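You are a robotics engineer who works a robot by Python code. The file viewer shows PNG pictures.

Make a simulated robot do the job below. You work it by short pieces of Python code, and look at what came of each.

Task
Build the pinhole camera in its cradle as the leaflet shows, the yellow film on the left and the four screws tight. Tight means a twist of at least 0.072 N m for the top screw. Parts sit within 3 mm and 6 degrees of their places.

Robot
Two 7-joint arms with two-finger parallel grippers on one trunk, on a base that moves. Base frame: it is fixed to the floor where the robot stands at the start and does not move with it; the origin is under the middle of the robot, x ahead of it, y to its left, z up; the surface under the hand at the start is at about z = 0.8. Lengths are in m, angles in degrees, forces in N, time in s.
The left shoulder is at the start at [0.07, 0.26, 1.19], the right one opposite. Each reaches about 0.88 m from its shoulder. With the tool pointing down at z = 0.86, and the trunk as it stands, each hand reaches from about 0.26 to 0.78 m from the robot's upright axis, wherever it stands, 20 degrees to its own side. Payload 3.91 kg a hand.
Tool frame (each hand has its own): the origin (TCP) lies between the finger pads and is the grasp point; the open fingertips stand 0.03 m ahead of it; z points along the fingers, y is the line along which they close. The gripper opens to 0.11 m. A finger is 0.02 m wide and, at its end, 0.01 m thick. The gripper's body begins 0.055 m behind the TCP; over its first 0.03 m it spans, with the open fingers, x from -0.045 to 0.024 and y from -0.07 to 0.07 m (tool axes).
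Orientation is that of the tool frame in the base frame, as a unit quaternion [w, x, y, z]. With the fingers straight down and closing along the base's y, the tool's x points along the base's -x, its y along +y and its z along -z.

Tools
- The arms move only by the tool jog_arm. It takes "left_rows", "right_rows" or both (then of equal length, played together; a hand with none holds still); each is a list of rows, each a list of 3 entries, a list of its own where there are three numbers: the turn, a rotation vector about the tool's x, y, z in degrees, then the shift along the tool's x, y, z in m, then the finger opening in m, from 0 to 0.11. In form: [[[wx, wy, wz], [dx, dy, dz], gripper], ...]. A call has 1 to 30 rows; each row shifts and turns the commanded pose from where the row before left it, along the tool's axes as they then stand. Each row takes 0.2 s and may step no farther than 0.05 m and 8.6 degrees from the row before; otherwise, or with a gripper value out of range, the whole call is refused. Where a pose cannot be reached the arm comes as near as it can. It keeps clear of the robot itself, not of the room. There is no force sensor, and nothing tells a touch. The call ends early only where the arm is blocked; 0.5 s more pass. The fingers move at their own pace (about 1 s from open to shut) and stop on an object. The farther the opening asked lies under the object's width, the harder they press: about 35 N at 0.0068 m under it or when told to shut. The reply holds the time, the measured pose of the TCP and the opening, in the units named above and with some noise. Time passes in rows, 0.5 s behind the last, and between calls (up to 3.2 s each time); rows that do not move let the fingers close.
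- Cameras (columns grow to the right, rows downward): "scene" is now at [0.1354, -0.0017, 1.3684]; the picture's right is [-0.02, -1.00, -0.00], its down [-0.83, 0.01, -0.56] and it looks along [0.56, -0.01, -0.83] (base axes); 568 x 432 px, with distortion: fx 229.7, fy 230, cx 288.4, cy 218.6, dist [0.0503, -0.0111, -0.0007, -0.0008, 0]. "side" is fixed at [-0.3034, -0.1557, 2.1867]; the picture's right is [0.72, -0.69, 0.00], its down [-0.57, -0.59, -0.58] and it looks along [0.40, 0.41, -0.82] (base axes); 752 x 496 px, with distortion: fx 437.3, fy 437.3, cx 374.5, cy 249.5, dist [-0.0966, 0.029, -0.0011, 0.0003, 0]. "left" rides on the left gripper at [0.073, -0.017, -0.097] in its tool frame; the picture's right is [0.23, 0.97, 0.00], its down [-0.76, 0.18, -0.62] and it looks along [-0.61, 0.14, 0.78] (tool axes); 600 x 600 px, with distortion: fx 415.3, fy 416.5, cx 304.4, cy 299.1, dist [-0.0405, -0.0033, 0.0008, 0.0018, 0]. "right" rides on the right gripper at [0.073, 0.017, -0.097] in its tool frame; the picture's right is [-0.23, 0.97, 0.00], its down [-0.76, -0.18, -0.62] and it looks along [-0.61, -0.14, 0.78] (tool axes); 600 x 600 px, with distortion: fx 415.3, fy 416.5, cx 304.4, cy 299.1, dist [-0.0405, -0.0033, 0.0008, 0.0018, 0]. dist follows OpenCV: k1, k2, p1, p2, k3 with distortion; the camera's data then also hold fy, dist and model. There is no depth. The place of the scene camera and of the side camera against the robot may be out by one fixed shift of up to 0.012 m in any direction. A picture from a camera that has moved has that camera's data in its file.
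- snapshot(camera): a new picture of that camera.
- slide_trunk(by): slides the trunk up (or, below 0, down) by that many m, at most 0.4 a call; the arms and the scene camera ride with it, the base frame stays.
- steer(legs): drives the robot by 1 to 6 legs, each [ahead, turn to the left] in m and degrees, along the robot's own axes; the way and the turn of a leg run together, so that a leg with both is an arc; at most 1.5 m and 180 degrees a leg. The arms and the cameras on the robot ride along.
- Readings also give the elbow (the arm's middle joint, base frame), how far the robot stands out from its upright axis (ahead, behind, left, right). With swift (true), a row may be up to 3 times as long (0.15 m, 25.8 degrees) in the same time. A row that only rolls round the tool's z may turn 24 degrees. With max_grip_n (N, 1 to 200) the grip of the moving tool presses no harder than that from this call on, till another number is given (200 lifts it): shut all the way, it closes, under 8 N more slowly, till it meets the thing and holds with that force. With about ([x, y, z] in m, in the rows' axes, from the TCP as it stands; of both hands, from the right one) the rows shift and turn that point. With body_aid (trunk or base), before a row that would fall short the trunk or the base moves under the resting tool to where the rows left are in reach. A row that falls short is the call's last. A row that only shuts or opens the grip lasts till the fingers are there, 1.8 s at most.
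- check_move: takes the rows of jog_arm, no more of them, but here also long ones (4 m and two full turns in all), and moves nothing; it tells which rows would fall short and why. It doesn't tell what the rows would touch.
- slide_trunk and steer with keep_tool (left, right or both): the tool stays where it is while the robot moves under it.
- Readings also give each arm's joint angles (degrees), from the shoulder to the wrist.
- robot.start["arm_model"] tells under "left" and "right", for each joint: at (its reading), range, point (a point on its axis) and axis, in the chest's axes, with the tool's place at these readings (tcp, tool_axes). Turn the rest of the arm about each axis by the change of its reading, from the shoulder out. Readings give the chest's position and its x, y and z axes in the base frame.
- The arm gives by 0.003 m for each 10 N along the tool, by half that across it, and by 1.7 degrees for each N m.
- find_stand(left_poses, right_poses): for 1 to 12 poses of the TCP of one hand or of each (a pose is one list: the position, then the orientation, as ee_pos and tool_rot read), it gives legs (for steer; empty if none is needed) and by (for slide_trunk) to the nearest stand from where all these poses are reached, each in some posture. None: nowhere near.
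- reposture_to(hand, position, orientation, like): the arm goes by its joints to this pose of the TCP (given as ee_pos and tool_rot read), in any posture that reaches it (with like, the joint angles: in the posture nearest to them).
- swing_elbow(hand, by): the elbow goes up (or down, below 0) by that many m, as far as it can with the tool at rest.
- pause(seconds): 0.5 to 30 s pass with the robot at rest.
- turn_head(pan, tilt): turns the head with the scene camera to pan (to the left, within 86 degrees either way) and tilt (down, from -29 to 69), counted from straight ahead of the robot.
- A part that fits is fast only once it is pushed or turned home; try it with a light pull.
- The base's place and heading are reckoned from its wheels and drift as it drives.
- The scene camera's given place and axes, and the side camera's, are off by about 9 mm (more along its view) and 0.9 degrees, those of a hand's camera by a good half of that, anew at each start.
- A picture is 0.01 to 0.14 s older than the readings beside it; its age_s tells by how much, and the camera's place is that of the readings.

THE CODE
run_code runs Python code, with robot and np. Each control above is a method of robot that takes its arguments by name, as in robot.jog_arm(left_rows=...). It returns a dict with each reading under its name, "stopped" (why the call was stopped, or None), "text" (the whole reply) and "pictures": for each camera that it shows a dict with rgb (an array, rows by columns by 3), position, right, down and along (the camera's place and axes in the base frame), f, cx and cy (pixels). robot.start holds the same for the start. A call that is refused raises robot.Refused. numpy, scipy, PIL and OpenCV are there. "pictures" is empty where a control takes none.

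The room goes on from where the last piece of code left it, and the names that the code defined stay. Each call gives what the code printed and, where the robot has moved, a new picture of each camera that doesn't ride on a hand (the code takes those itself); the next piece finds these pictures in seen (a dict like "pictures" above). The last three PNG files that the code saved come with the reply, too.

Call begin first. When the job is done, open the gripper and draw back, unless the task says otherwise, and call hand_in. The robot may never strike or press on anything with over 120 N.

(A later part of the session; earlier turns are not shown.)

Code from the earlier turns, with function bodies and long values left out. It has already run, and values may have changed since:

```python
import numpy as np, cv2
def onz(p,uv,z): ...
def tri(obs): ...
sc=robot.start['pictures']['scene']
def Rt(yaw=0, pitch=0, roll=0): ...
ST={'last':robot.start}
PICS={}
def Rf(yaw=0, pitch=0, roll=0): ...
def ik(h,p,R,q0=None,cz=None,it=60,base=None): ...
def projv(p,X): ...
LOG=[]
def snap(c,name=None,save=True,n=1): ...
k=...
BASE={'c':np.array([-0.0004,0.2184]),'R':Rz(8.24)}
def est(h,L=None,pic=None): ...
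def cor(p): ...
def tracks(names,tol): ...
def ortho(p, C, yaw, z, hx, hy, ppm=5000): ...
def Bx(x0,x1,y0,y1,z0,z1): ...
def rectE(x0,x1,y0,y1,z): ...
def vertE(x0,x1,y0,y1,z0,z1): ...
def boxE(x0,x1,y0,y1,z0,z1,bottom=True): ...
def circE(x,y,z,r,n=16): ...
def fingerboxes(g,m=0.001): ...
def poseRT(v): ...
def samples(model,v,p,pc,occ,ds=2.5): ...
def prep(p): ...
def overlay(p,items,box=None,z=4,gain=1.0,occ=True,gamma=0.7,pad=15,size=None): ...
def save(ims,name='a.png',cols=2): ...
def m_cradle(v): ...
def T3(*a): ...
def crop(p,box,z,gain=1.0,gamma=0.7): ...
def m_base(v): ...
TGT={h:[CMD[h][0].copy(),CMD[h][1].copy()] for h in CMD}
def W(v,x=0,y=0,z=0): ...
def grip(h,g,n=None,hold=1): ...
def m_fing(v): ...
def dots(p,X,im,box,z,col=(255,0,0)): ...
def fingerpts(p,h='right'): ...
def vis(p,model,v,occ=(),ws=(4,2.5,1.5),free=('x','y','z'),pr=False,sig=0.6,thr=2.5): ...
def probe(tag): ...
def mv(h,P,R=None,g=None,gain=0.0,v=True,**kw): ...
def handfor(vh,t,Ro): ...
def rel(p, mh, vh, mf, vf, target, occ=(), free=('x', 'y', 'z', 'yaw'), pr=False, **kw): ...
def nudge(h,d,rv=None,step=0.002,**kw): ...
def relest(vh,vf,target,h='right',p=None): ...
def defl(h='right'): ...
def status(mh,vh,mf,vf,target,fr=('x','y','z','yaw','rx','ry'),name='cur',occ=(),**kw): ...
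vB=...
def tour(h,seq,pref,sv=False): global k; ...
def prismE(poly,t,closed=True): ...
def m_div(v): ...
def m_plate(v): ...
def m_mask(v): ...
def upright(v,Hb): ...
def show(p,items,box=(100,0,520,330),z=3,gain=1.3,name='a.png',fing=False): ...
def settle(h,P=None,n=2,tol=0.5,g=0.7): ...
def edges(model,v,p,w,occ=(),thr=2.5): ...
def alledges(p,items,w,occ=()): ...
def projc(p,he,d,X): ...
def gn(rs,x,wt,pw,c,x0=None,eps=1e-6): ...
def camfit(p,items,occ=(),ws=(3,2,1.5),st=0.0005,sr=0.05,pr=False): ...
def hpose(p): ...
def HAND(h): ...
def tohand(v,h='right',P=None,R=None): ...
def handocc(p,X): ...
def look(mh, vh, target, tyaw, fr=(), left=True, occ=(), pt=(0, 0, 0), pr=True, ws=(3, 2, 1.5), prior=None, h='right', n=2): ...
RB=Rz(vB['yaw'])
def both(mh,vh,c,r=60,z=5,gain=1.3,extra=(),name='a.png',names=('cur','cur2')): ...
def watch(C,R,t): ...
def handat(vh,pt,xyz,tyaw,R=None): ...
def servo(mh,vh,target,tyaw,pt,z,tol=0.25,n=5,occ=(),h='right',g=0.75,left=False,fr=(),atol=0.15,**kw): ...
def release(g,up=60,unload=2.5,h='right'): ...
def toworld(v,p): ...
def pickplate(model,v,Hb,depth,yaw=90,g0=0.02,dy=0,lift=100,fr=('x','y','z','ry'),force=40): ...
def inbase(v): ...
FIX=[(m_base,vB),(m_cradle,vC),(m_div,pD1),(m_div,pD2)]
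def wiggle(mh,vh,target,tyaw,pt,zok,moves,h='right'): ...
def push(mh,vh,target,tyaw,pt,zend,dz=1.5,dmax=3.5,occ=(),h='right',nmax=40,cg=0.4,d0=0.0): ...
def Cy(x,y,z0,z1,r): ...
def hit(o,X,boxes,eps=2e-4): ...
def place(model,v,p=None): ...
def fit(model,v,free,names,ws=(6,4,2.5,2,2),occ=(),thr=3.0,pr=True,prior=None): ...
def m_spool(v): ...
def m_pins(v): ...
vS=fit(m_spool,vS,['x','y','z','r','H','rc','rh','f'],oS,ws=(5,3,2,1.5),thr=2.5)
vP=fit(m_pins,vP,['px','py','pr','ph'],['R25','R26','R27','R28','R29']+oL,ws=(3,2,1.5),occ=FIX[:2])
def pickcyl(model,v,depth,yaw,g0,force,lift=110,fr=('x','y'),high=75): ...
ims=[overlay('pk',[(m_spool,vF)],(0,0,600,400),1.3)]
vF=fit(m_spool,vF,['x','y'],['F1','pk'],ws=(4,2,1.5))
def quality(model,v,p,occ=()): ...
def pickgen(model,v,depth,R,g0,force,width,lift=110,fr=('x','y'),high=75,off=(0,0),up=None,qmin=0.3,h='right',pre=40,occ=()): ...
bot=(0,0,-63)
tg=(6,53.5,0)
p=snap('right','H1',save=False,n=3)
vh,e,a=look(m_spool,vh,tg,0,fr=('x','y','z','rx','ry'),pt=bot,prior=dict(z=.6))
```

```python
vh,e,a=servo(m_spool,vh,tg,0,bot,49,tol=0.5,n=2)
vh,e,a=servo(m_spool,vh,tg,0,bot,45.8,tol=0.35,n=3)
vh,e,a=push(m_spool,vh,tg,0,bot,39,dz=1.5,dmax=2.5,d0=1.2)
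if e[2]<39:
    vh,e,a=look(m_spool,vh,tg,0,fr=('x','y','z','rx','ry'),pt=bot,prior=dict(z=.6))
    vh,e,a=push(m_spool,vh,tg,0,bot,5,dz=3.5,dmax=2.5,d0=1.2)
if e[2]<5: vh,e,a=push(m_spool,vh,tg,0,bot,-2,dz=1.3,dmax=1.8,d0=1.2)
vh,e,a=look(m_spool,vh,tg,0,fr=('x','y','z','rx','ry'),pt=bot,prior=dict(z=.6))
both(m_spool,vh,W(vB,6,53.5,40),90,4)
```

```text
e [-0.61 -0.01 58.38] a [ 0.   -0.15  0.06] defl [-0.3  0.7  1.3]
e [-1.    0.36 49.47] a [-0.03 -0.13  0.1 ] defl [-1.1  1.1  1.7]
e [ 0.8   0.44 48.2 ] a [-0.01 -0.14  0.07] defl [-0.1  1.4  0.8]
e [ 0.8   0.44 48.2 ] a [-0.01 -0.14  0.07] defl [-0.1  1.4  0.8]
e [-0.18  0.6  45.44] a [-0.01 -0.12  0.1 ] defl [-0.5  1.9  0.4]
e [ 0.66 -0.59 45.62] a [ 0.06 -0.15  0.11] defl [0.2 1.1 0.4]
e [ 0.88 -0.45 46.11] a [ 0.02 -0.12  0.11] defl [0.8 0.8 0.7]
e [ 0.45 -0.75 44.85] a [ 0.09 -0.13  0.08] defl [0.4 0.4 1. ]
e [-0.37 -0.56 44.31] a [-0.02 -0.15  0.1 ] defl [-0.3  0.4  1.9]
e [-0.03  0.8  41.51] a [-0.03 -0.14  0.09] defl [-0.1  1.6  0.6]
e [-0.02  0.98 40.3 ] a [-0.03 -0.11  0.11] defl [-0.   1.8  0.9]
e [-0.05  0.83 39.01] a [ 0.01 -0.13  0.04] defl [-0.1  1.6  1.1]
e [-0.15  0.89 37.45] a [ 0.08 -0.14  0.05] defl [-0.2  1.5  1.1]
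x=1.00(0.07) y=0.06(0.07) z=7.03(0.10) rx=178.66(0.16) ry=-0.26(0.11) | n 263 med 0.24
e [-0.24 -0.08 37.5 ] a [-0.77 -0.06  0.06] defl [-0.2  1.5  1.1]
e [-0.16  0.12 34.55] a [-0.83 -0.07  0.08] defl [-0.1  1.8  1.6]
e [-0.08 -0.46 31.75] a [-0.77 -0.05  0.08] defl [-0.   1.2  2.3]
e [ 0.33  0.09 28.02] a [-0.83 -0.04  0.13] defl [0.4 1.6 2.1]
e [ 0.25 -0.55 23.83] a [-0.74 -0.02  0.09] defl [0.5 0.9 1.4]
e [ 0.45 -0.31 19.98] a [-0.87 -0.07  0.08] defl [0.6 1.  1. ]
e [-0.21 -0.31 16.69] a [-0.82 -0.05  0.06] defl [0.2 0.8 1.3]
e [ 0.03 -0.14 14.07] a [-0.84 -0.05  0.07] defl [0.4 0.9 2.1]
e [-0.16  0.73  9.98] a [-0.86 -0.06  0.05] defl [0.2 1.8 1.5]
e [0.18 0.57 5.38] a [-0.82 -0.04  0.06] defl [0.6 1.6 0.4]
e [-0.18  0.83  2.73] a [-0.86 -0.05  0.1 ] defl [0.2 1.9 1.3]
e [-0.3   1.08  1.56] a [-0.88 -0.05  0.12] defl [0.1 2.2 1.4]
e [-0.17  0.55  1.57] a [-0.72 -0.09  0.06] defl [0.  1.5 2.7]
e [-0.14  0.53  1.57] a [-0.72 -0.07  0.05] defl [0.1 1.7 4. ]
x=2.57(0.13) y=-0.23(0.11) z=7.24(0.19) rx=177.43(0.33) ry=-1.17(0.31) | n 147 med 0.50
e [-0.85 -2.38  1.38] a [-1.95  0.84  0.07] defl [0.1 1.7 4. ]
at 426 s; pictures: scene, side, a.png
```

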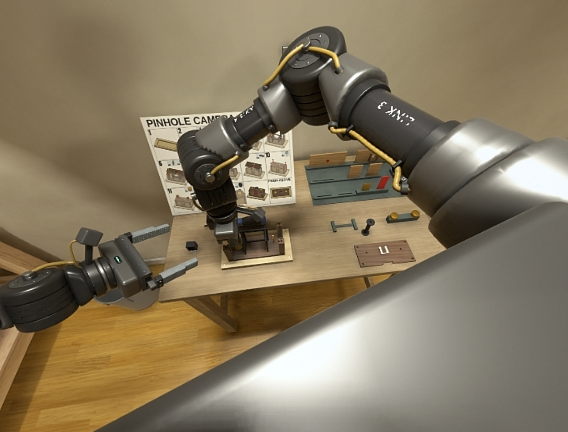

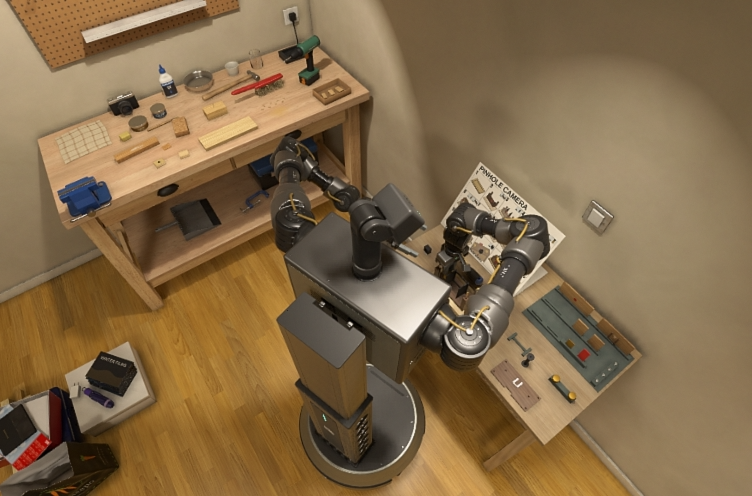

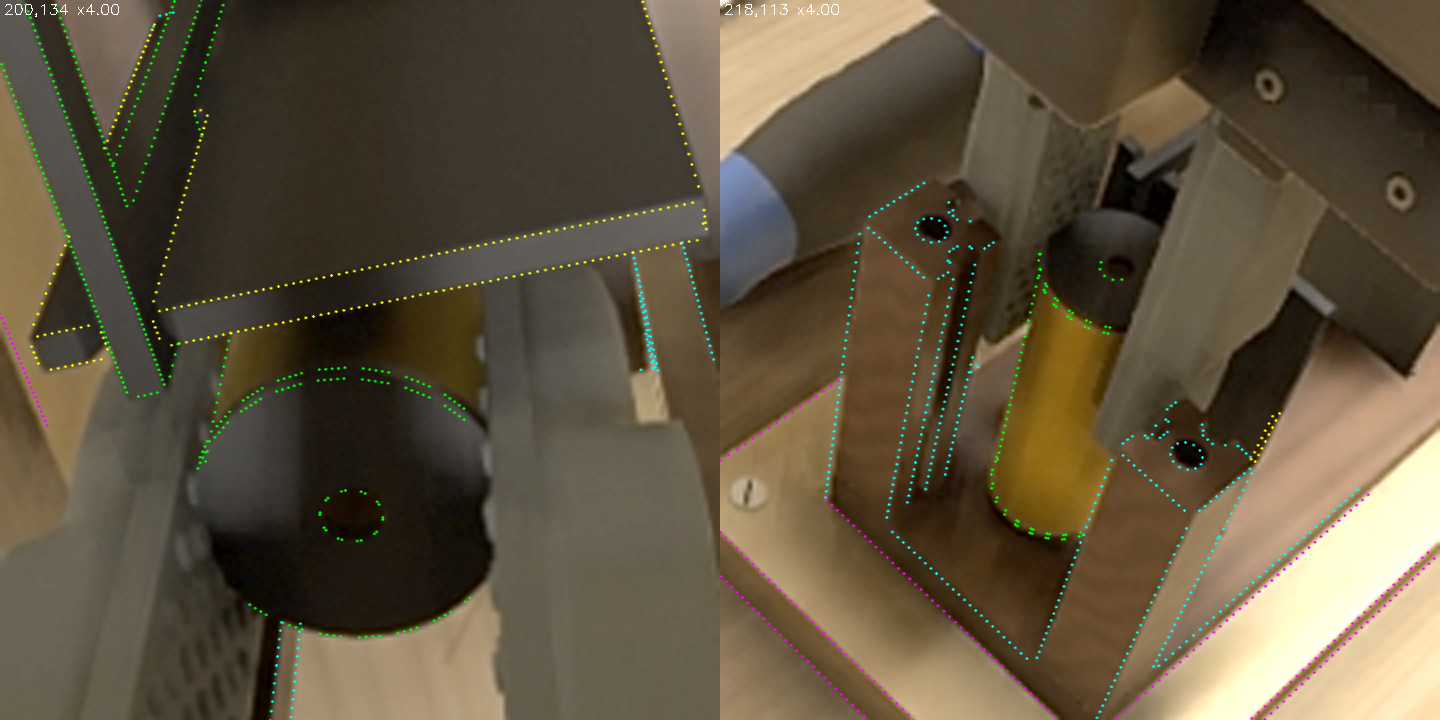

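```python
release(0.031,70,unload=2.5)
mv('right',W(vB,0,40,125),g=0.11,v=False)
o=tour('right',[(W(vB,6,53,55),Rt(80.6),0.19),(W(vB,6,53,55),Rt(170.6),0.19)],'R')
q=snap('left','cur2',save=False,n=2)
t_=W(vB,6,53.5,64)*1000;pF=dict(vF,x=t_[0],y=t_[1],z=t_[2],rx=0,ry=0)
for n in o+['cur2']: camfit(PICS[n],FIX,[(m_spool,pF)])
pF=fit(m_spool,pF,['x','y','z','rx','ry','H'],o+['cur2'],occ=FIX,thr=2,ws=(4,2,1.5));print(inbase(pF))
save([overlay(n,[(m_spool,pF)]+FIX,size=(520,520),gain=1.3,pad=40) for n in o+['cur2']],cols=3)
```

```text
opening 0.0312 
['R57', 'R58']
x=473.27(0.06) y=253.09(0.06) z=887.73(0.12) rx=0.12(0.12) ry=0.05(0.13) H=60.85(0.41) | n 446 med 0.34
(array([ 5.63, 53.2 , 64.15]), array([0.  , 0.05, 0.12]))
at 435 s; pictures: scene, side, a.png
```

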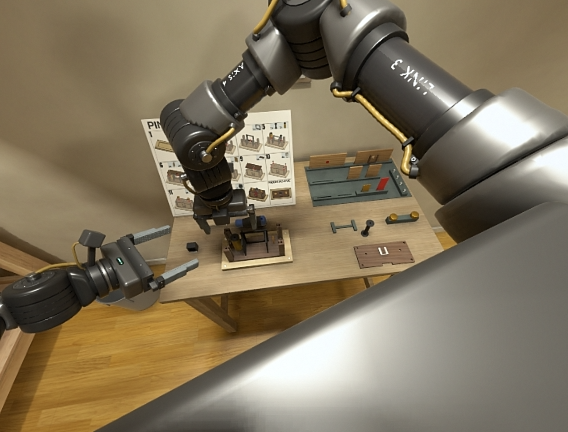

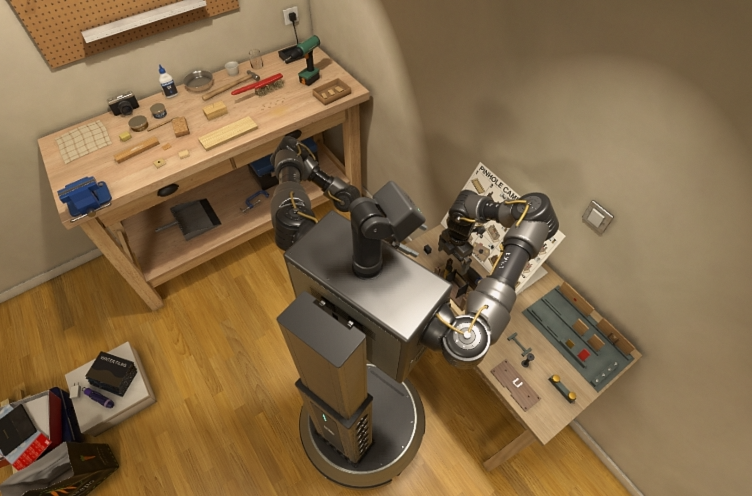

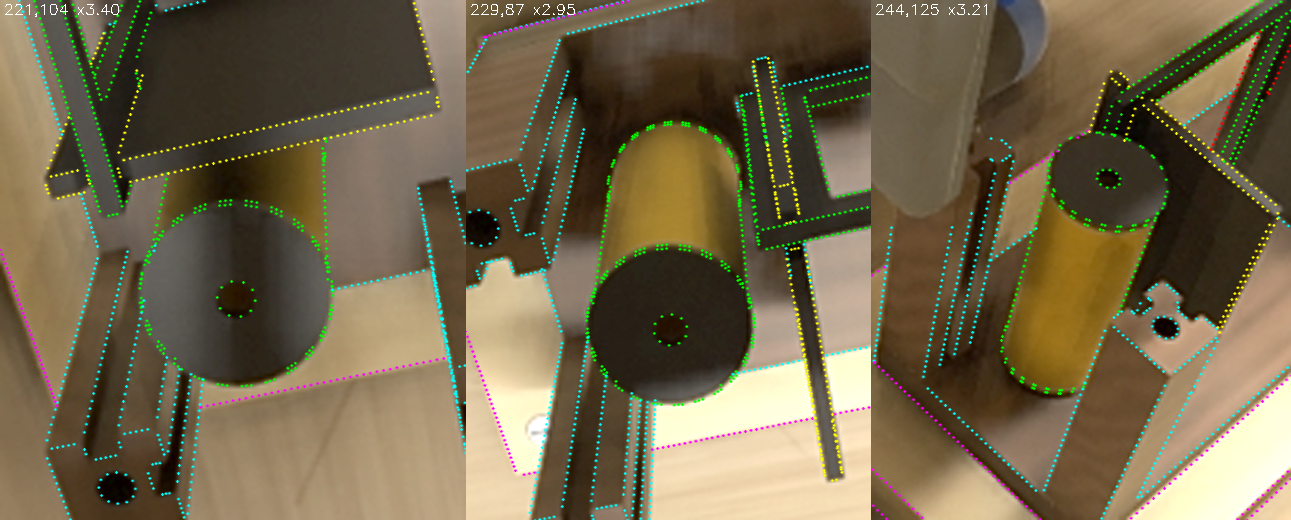

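```python
pF['H']=64;FIX.append((m_spool,pF))
mv('right',W(vB,0,-60,160),Rt(120),0.042,v=False)
watch(W(vB,6,-45,70),Rf(-48,62),0.33);print(TGT['left'][0])
vS.update(z=863.5,H=63.6,f=1.0)
vh=pickgen(m_spool,vS,22,Rt(vB['yaw']+90),0.042,20,0.025,lift=120)
vh['y']=0.05;bot=(0,0,-63.6);tg=(6,-53.5,0)
p=snap('right','H1',save=False,n=3);vh=fit(m_spool,vh,['x','y','rx','ry'],[p],thr=2,ws=(4,2,1.5))
mv('right',*handat(vh,bot,(6,-53.5,95),0),step=0.02,gain=.3)
mv('right',*handat(vh,bot,(6,-53.5,56),0),step=0.005,gain=.3)
vh,e,a=look(m_spool,vh,tg,0,fr=('x','y','z','rx','ry'),pt=bot,prior=dict(z=.6))
both(m_spool,vh,W(vB,6,-53.5,70),90,4,extra=[(m_pins,vP)])
```

```text
[0.3677 0.28   1.0422]
x=418.28(0.05) y=-147.90(0.06) | n 262 med 0.40
quality 0.82
settled [ 0.2 -0.1 -0.9]
opening 0.0238 
[-0.3  0.1 -1.2] {'x': 0.45, 'y': 0.38, 'z': 7.32, 'yaw': -89.83, 'rx': -179.99, 'ry': 0.02}
[-1.7  0.1  0.1]
x=0.41(0.07) y=0.13(0.08) rx=-179.87(0.10) ry=-0.13(0.10) | n 234 med 0.49
right tgt [456.4 148.2 989.5] err [-1.4 -0.1 -0.1] [0.14 0.21 0.  ] open 0.0238
right tgt [456.4 148.2 950.5] err [0.  0.5 0.8] [ 0.01 -0.31 -0.04] open 0.0238
x=0.42(0.10) y=0.05(0.08) z=7.24(0.15) rx=-179.68(0.11) ry=-0.24(0.10) | n 313 med 0.38
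e [ 0.4   0.66 57.63] a [ 0.23 -0.17 -0.03] defl [0.1 0.2 1.5]
at 457 s; pictures: scene, side, a.png
```

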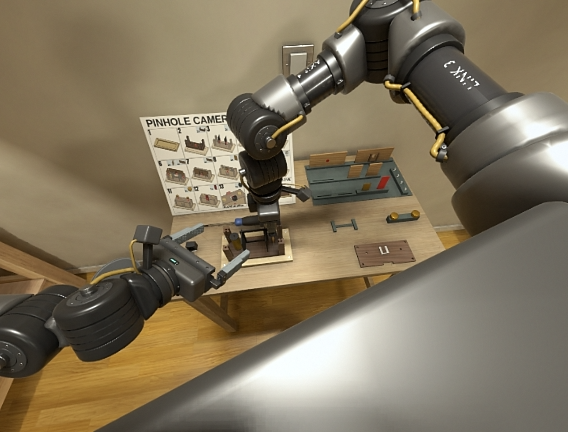

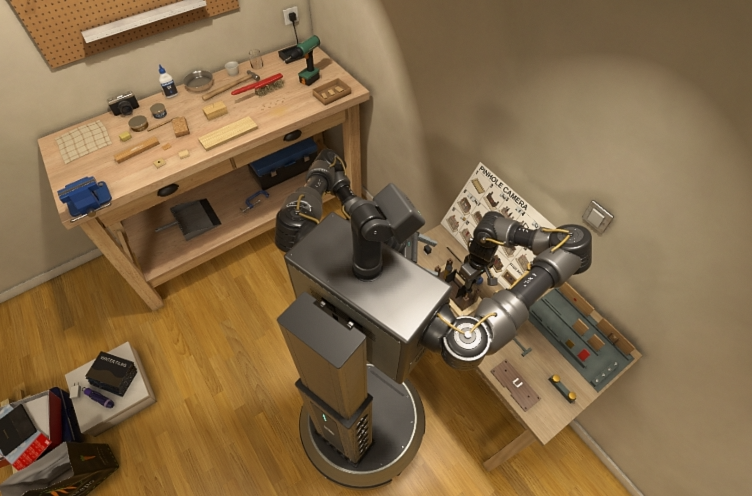

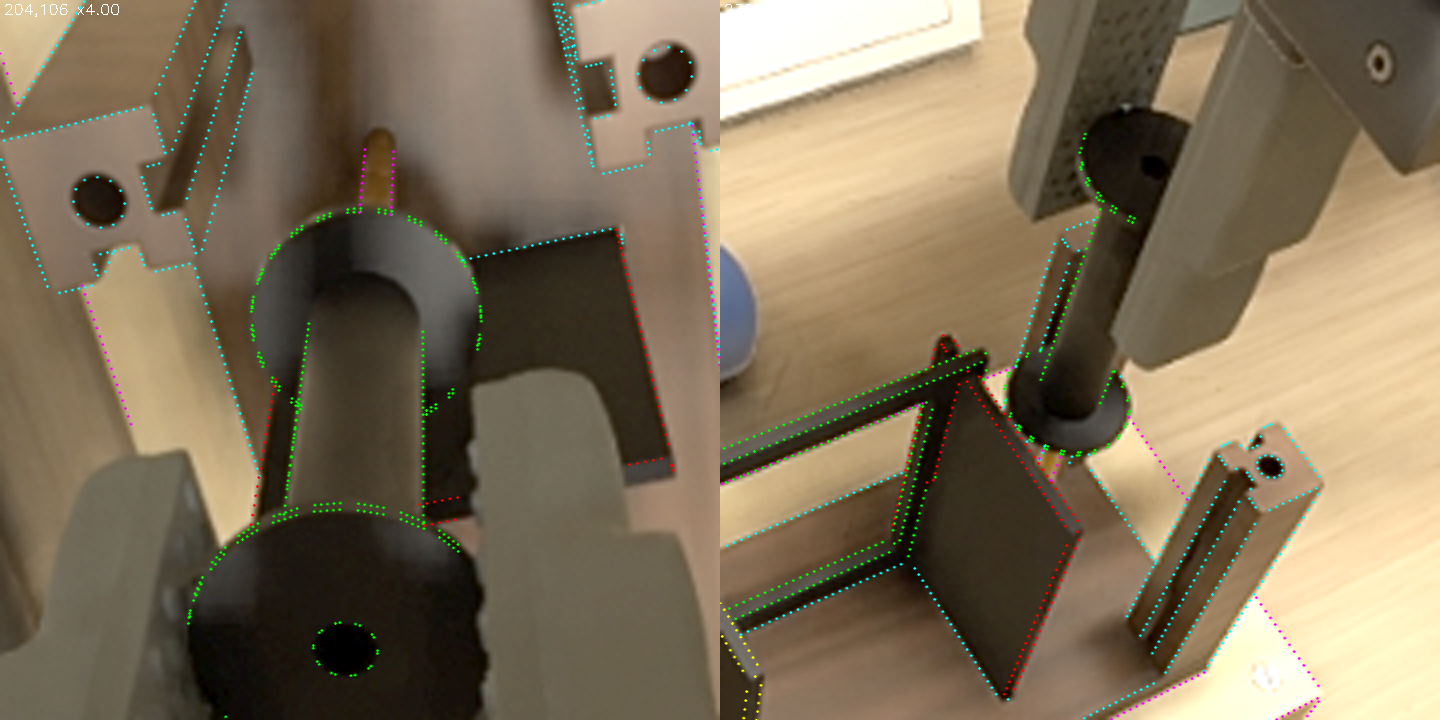

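```python
vh,e,a=servo(m_spool,vh,tg,0,bot,49,tol=0.5,n=2)
vh,e,a=servo(m_spool,vh,tg,0,bot,45.8,tol=0.35,n=4)
vh,e,a=push(m_spool,vh,tg,0,bot,40,dz=1.5,dmax=2.2,d0=1.0)
vh,e,a=look(m_spool,vh,tg,0,fr=('x','y','z','rx','ry'),pt=bot,prior=dict(z=.6))
if e[2]<41 and np.abs(a).max()<2.5:
    vh,e,a=push(m_spool,vh,tg,0,bot,20,dz=3.5,dmax=2.5,d0=1.0)
    vh,e,a=look(m_spool,vh,tg,0,fr=('x','y','rx','ry'),pt=bot,left=False)
    vh,e,a=push(m_spool,vh,tg,0,bot,5,dz=3.5,dmax=2.5,d0=1.0)
    if e[2]<5: vh,e,a=push(m_spool,vh,tg,0,bot,0.8,dz=1.3,dmax=1.6,d0=1.0)
vh,e,a=look(m_spool,vh,tg,0,fr=('x','y','z','rx','ry'),pt=bot,prior=dict(z=.6))
both(m_spool,vh,W(vB,6,-53.5,40),90,4)
```

```text
e [ 0.4   0.66 57.64] a [ 0.23 -0.17 -0.03] defl [0.1 0.2 1.5]
e [-0.03  0.08 48.44] a [-0.34 -0.08 -0.06] defl [-0.1  0.7  0.9]
e [-0.79  0.54 48.13] a [ 0.15 -0.12 -0.08] defl [-0.9  0.9  0.2]
e [-0.79  0.54 48.13] a [ 0.15 -0.12 -0.08] defl [-0.9  0.9  0.2]
e [ 0.69 -0.55 47.07] a [ 0.18 -0.1  -0.05] defl [0.  0.  1.5]
e [-0.45 -0.61 45.67] a [-0.31 -0.05 -0.06] defl [-0.5 -0.   1. ]
e [ 0.13 -0.32 45.74] a [ 0.13 -0.12 -0.03] defl [-0.4 -0.5  0.9]
e [ 0.41  0.1  44.36] a [ 0.13 -0.05 -0.05] defl [-0. -0.  1.]
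e [-0.26  0.3  42.52] a [ 0.11 -0.06 -0.09] defl [-0.5  0.2  0.7]
e [-0.62  0.3  41.76] a [ 0.11 -0.18 -0.03] defl [-1.   0.3  1.5]
e [ 0.38  0.39 40.93] a [0.09 0.01 0.03] defl [-0.   0.4  2.1]
e [ 0.42  0.33 37.97] a [ 0.07 -0.05 -0.02] defl [0.1 0.5 0.7]
x=0.46(0.12) y=0.05(0.08) z=7.07(0.20) rx=-179.81(0.11) ry=-0.27(0.10) | n 287 med 0.34
e [ 0.38  0.15 38.15] a [-0.06 -0.02 -0.02] defl [0.1 0.5 0.7]
e [ 0.39  0.96 34.95] a [-0.04 -0.01 -0.06] defl [0.1 1.3 1. ]
e [ 0.42  1.   32.41] a [-0.04 -0.02 -0.05] defl [0.3 1.8 1.9]
e [-0.38  0.47 27.47] a [ 0.03 -0.04 -0.05] defl [-0.4  1.1  0.5]
e [-0.69 -0.04 23.59] a [ 0.   -0.11 -0.06] defl [-0.9  0.9  0.1]
e [ 0.34 -0.09 21.06] a [-0.01 -0.01 -0.05] defl [-0.1  0.8  1.1]
e [-0.59  0.17 17.1 ] a [-0.   -0.19 -0.11] defl [-1.1  1.1  0.6]
x=0.40(0.06) y=0.09(0.07) rx=-179.72(0.10) ry=-0.12(0.10) | n 238 med 0.26
e [-0.48  0.32 17.1 ] a [ 0.09 -0.33 -0.11] defl [-1.1  1.1  0.6]
e [-0.5   0.33 13.17] a [ 0.1  -0.2  -0.04] defl [-0.9  1.1  0.2]
e [0.42 0.3  8.72] a [ 0.1  -0.18 -0.07] defl [-0.2  1.2 -0.8]
e [-0.1  -0.41  6.05] a [ 0.11 -0.22 -0.1 ] defl [-0.6  0.6  0.1]
e [-0.35 -0.48  4.  ] a [ 0.16 -0.26 -0.04] defl [-0.9  0.3  1.5]
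e [-0.06 -0.61  1.5 ] a [ 0.1  -0.2  -0.03] defl [-0.5  0.2  0.3]
e [-0.5   0.22  1.3 ] a [ 0.07 -0.27 -0.07] defl [-1.1  0.8  1.4]
e [-0.41  0.36  1.11] a [ 0.05 -0.2  -0.05] defl [-1.1  1.   2.5]
e [-0.25  0.49  0.81] a [ 0.06 -0.17  0.01] defl [-1.1  1.3  3.5]
x=0.37(0.20) y=0.10(0.10) z=7.22(0.33) rx=-180.17(0.12) ry=-0.35(0.11) | n 245 med 0.27
e [-0.51  0.03  0.67] a [-0.38  0.06  0.01] defl [-1.1  1.3  3.5]
at 476 s; pictures: scene, side, a.png
```

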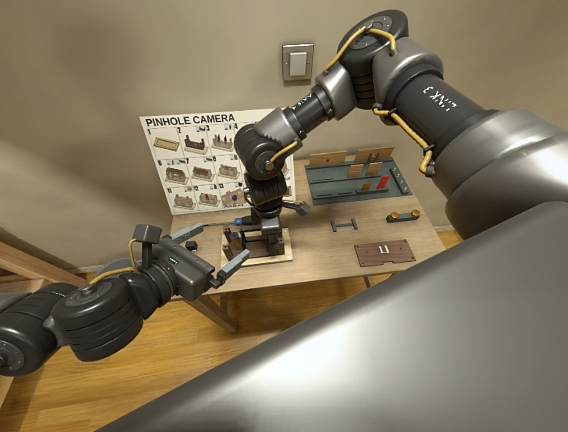

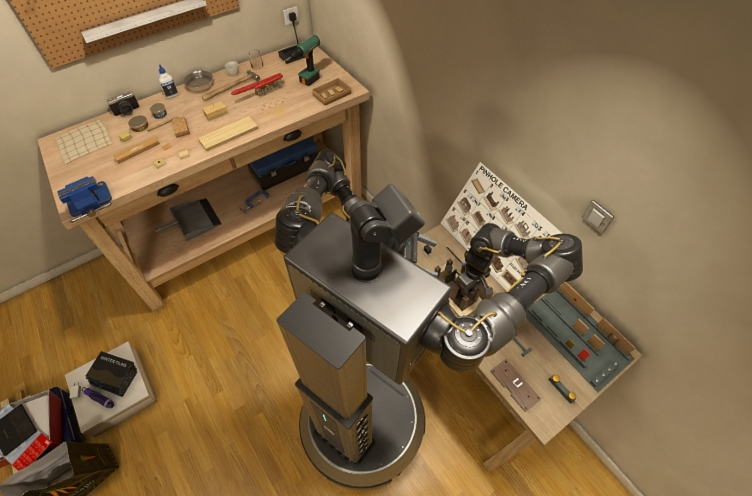

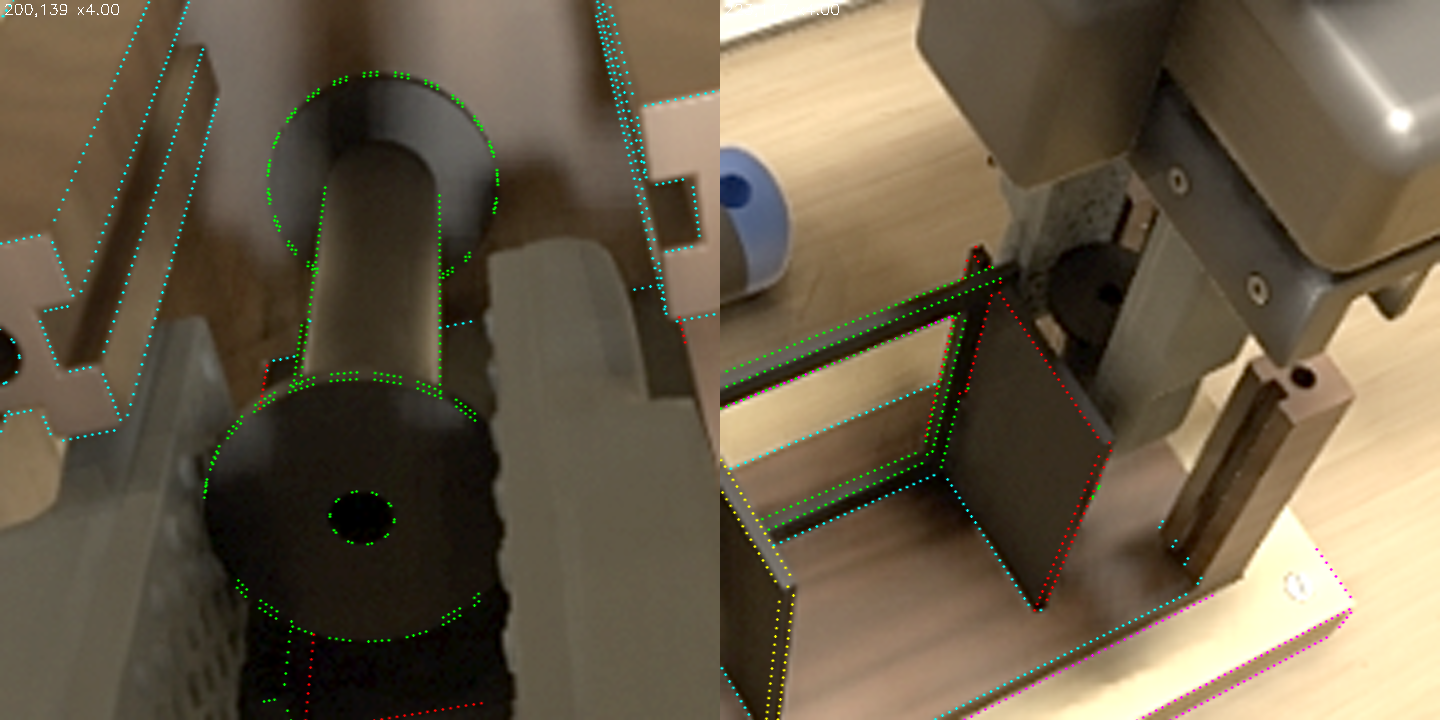

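```python
release(0.031,70,unload=2.5)
mv('right',W(vB,0,-40,125),g=0.11,v=False)
o=tour('right',[(W(vB,6,-53,55),Rt(80.6),0.19),(W(vB,6,-45,55),Rt(170.6),0.19)],'R')
t_=W(vB,6,-53.5,64)*1000;pS=dict(vS,x=t_[0],y=t_[1],z=t_[2],rx=0,ry=0)
for n in o: camfit(PICS[n],FIX,[(m_spool,pS)])
pS=fit(m_spool,pS,['x','y','z','rx','ry'],o,occ=FIX,thr=2,ws=(4,2,1.5));print(inbase(pS));FIX.append((m_spool,pS))
for n,uv in(('R1',(530,136)),('R1',(595,123)),('R2',(590,250))):
    X=onz(cor(PICS[n]),uv,0.0);print(X,RB.T@(X-W(vB)))
X=tri([(sc,(294,27)),(seen['scene'],(297,62))]);print(X,RB.T@(X[0]-W(vB)))
X=tri([(robot.start['pictures']['side'],(598,215)),(sc,(294,27))]);print(X,RB.T@(X[0]-W(vB)))
for P in([.7466,-.0694,.8667],[.715,-.248,.87],[.6498,-.1877,.8666]): print(RB.T@(np.array(P)-W(vB)))
```

```text
opening 0.031 
['R59', 'R60']
x=456.10(0.06) y=148.30(0.06) z=887.85(0.15) rx=-0.13(0.09) ry=-0.04(0.09) | n 433 med 0.32
(array([  5.78, -52.99,  64.27]), array([ 0.  , -0.04, -0.13]))
[ 0.6836 -0.7747  0.    ] [ 0.3808 -0.9265 -0.8236]
[ 0.6583 -0.9322  0.    ] [ 0.3815 -1.086  -0.8236]
[ 0.6746 -0.8592  0.    ] [ 0.3857 -1.0113 -0.8236]
(array([ 0.8099, -0.0278,  1.1661]), [array([ 0.3, -1.1]), array([-0.2,  0.9])]) [ 0.3836 -0.169   0.3425]
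(array([ 0.7784, -0.0263,  1.1736]), [array([-0.1, -0.1]), array([0.2, 0.1])]) [ 0.3522 -0.1726  0.35  ]
[ 0.3279 -0.2204  0.0431]
[ 0.3259 -0.4018  0.0464]
[ 0.2517 -0.3529  0.043 ]
at 484 s; pictures: scene, side
```

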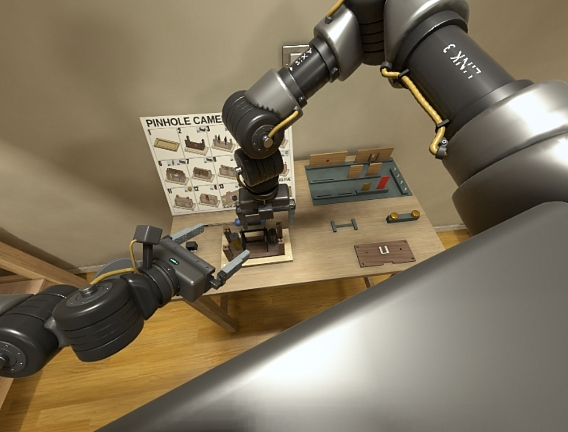

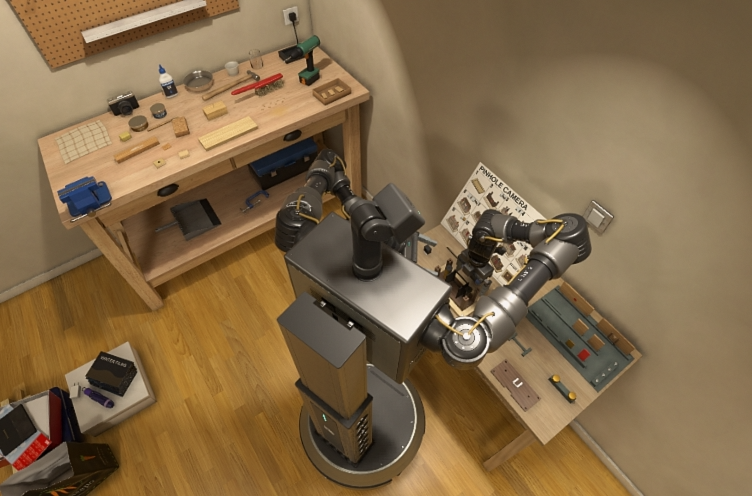

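```python
mv('left',[0.42,0.40,1.08],Rf(-50,50),v=False)
mv('right',[0.58,-0.02,1.0],Rt(98.24),0.02,v=False)
def ahead():
    L=ST['last'];p=BASE['R'].T@(est('right')[0]-np.r_[L['robot x, y, heading'][:2],0]);print(L['stands out'],p,L['right_opening'],L['stands out'][0]-p[0])
ahead();grip('right',0.004);ahead();grip('right',0.11);ahead()
mv('right',[0.58,-0.08,1.1],Rf(10,30),v=False)
o=[]
for P,R in(([0.6,-0.12,1.19],Rf(25,80)),([0.6,-0.03,1.19],Rf(12,80))):
    print(ik('right',P,R))
    try: mv('right',P,R,hold=1,v=False)
    except RuntimeError: continue
    o.append('R%d'%k);snap('right',o[-1],save=False,n=2);k+=1
save([crop(n,(0,0,600,400),1.3) for n in o]+[crop('R1',(500,90,600,170),5)])
```

```text
[0.593, 0.284, 0.594, 0.554] [ 0.5367 -0.3189  0.9997] 0.0545 0.0562711413602921
opening 0.003 
[0.594, 0.284, 0.594, 0.553] [ 0.5374 -0.3184  0.999 ] 0.003 0.056617196406973935
opening 0.1096 
[0.607, 0.284, 0.594, 0.553] [ 0.5368 -0.3185  0.9987] 0.1096 0.07017176054580043
(array([ 72.,  89., -84., 126.,   2., -21., -94.]), 0.0, 18, array([ 0.197, -0.398,  1.275]))
(array([ 70.,  72., -81., 136.,   2., -61., -95.]), 0.0, 8, array([ 0.295, -0.355,  1.238]))
at 499 s; pictures: scene, side, a.png
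```

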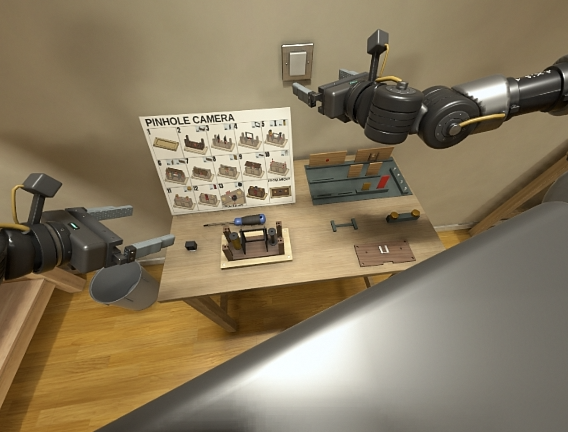

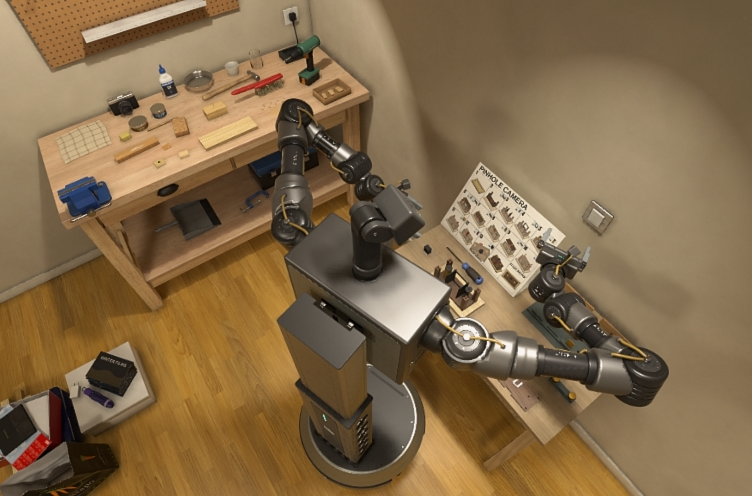

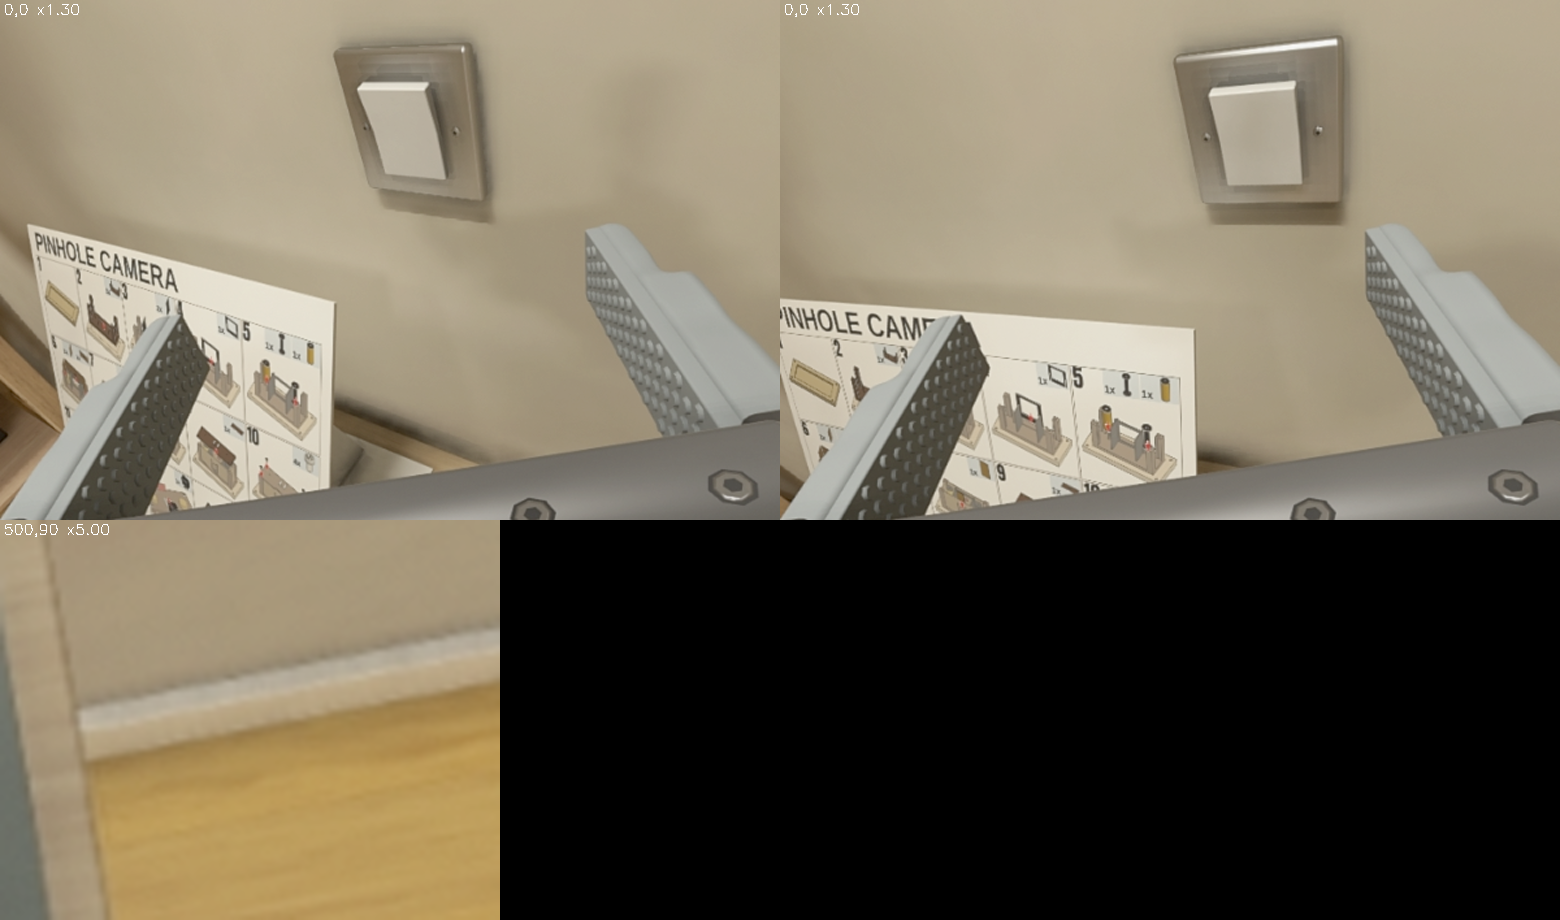

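```python
for a,b in(((366,128),(1207,137)),((456,131),(1318,130)),((429,83),(1296,82)),((476,52),(1345,45))):
    X,r=T3(o[0],(a[0]/1.3,a[1]/1.3),o[1],((b[0]-780)/1.3,b[1]/1.3));print(X,r,RB.T@(X/1000-W(vB)))
mv('right',[0.58,-0.12,1.08],Rf(5,35),v=False)
o=tour('right',[((0.64,-0.245,0.86),Rt(81),0.2),((0.64,-0.245,0.86),Rt(125),0.2),((0.635,-0.245,0.86),Rt(171),0.2)],'R')
vS1=dict(x=645.8,y=-209.7,z=868,yaw=-9.45,rx=0,ry=3,w=45,t=4,H=59);vS2=dict(vS1,x=633.6,y=-279.5)
SN=o+['R35','R1','R2','R32','R33']
vS1=fit(m_plate,vS1,['x','y','z','yaw','ry','w','t','H'],SN,thr=2,ws=(5,3,2,1.5),occ=[(m_plate,vS2)]);vS2=fit(m_plate,vS2,['x','y','z','yaw','ry','w','t','H'],SN,thr=2,ws=(5,3,2,1.5),occ=[(m_plate,vS1)])
vK=dict(x=734.5,y=-138.2,z=868,yaw=-9.45,rx=0,ry=3,w=139,t=4,H=59);vW=dict(vK,x=704.5,y=-316.5)
vK=fit(m_plate,vK,['x','y','z','yaw','ry','w','t','H'],['R2','R3','R35','R1','R0']+o,thr=2,ws=(6,4,2,1.5));vW=fit(m_plate,vW,['x','y','z','yaw','ry','w','t','H'],['R2','R3','R35','R1','R32']+o,thr=2,ws=(6,4,2,1.5))
print(inbase(vK),inbase(vW))
save([overlay(n,[(m_plate,v) for v in(vS1,vS2,vK,vW)],(0,0,600,340),1.3) for n in(o[0],o[2],'R2','R3')])
```

```text
[ 816.5   -4.2 1141.5] 0.1 [ 0.3862 -0.1447  0.3179]
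[ 808.4  -64.8 1141.2] 0.3 [ 0.3881 -0.2058  0.3176]
[ 804.5  -55.1 1168.8] 0.9 [ 0.3827 -0.1968  0.3452]
[ 815.2  -78.6 1178.3] 0.7 [ 0.3971 -0.2183  0.3547]
['R63', 'R64', 'R65']
x=643.89(0.03) y=-209.74(0.05) z=869.96(0.07) yaw=-9.39(0.08) ry=-0.21(0.05) w=44.85(0.10) t=3.84(0.05) H=59.78(0.19) | n 1229 med 0.27
x=632.37(0.02) y=-278.70(0.04) z=869.98(0.07) yaw=-9.50(0.09) ry=-0.05(0.06) w=44.69(0.08) t=3.84(0.05) H=66.69(0.24) | n 1148 med 0.30
x=732.37(0.05) y=-138.03(0.07) z=869.37(0.06) yaw=-9.53(0.04) ry=0.09(0.06) w=138.83(0.15) t=4.07(0.05) H=59.15(0.12) | n 1584 med 0.21
x=704.95(0.08) y=-316.37(0.10) z=866.27(0.14) yaw=-9.55(0.04) ry=2.16(0.14) w=140.25(0.21) t=4.37(0.06) H=56.04(0.19) | n 1149 med 0.27
(array([ 325.06, -290.42,   45.79]), array([-0.14,  0.09,  0.  ])) (array([ 327.09, -470.84,   42.69]), array([-0.17,  2.16, -0.  ]))
at 508 s; pictures: scene, side, a.png
```

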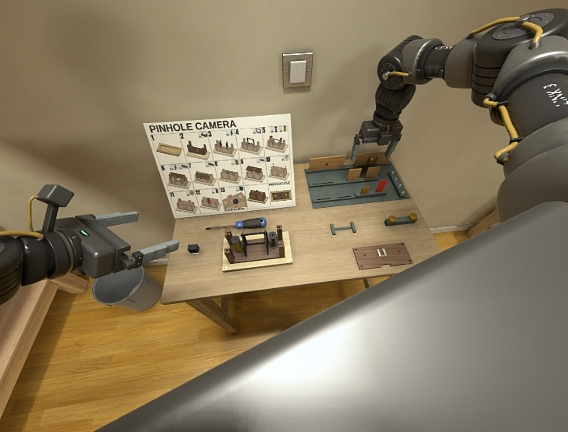

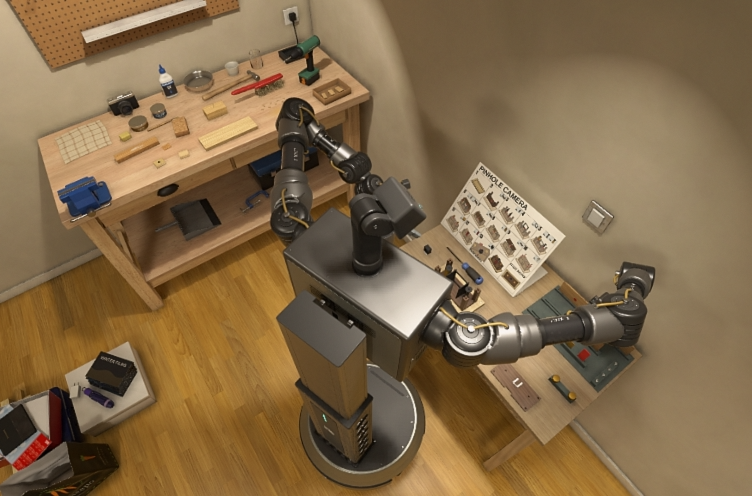

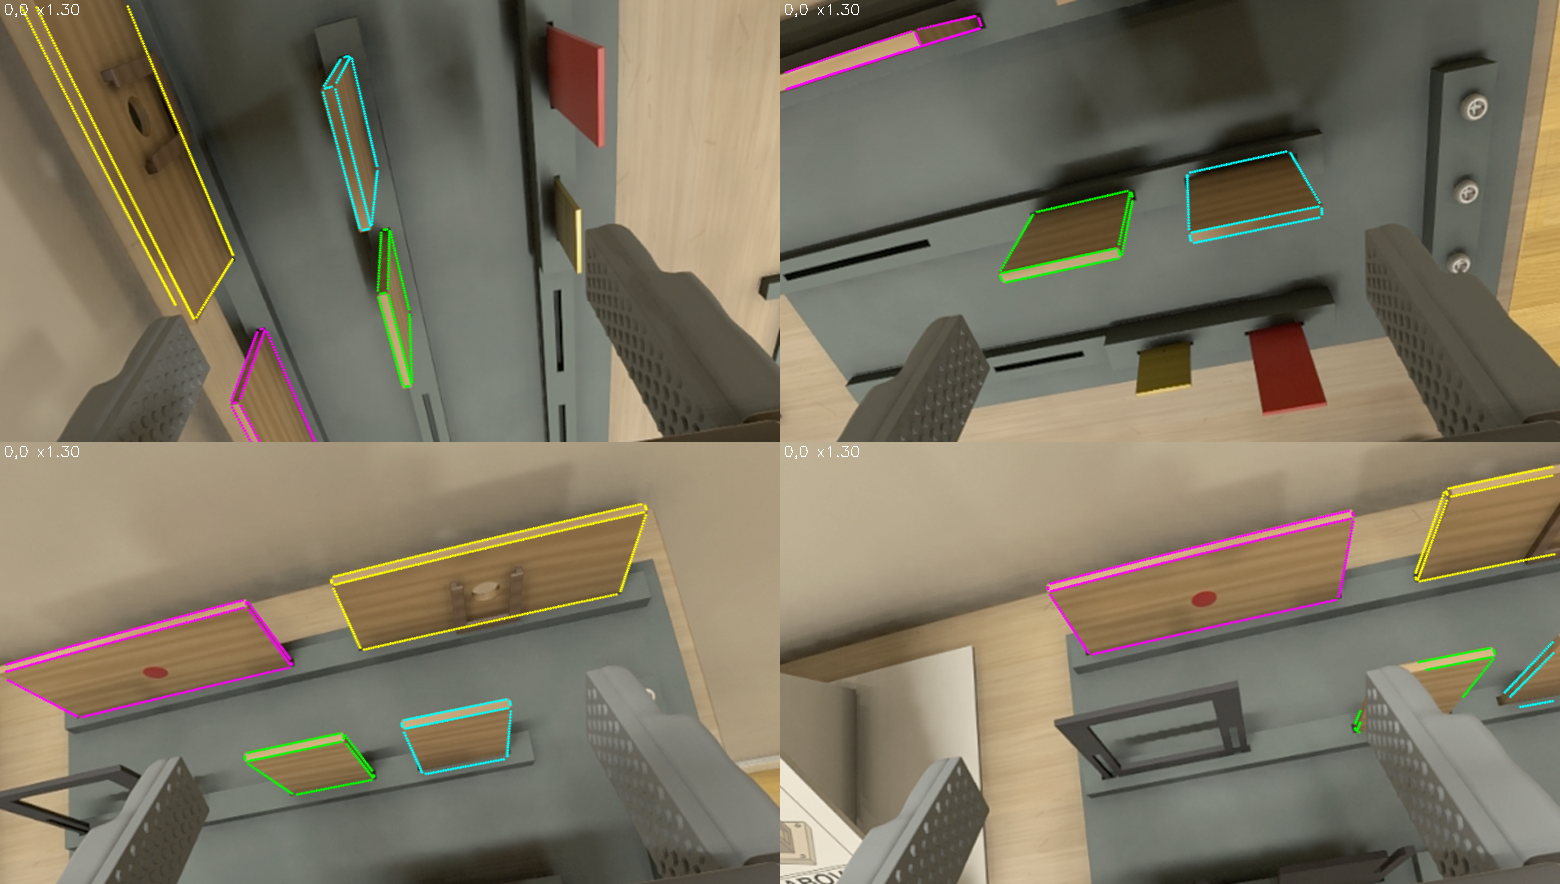

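```python
watch(W(vB,0,75,75),Rf(-88,68),0.29);print(TGT['left'][0])
vS1.update(ry=0,z=869.9,w=44.9,t=3.9,H=59.8);vS2.update(ry=0,z=869.9,w=44.9,t=3.9,H=59.8)
mv('right',W(vS1,0,0,110),Rt(110),0.02,hold=3,v=False)
vh=pickgen(m_plate,vS1,10,Rt(vS1['yaw']+90),0.016,40,0.004,lift=90,fr=('x','y','z'),occ=[(m_plate,vS2)])
vh.update(H=67.6,yaw=-90,y=0.05);bot=(0,0,-67.6)
p=snap('right','H1',save=False,n=3);vh=fit(m_plate,vh,['x','y','rx','ry'],[p],thr=2,ws=(4,2,1.5))
tg=(0,74.9,0)
mv('right',*handat(vh,bot,(0,-60,110),90),step=0.03,v=False)
mv('right',*handat(vh,bot,(0,74.9,100),90),step=0.02,gain=.3)
mv('right',*handat(vh,bot,(0,74.9,79),90),step=0.004,gain=.3)
vh,e,a=look(m_plate,vh,tg,90,fr=('x','y','z','rx','ry','H','w'),pt=bot,prior=dict(z=.6))
both(m_plate,vh,W(vB,0,75,90),100,3.7)
```

```text
[0.4784 0.415  1.0019]
x=643.84(0.08) y=-210.28(0.17) z=869.85(0.28) | n 159 med 0.26
quality 0.84
settled [ 0.2 -0.2 -0.5]
opening 0.0026 
[-1.1 -0.4 -0.9] {'x': -0.65, 'y': 0.39, 'z': 19.53, 'yaw': -90.01, 'rx': 179.98, 'ry': 0.06}
[-1.3  0.5 -1.8]
x=-1.24(0.15) y=0.04(0.08) rx=180.63(0.25) ry=0.03(0.10) | n 102 med 0.17
right tgt [ 472.3  275.3 1010.7] err [1.9 1.4 1.5] [-0.09  0.18 -0.25] open 0.0026
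right tgt [472.3 275.3 989.7] err [1.2 0.5 1.3] [-0.05  0.24 -0.29] open 0.0026
x=-1.82(0.10) y=0.03(0.07) z=19.80(0.12) rx=180.22(0.14) ry=-0.03(0.10) H=67.23(0.23) w=45.23(0.14) | n 238 med 0.16
e [ 1.62  1.11 79.47] a [-0.13 -0.21 -0.32] defl [1.7 1.  0.6]
at 530 s; pictures: scene, side, a.png
```

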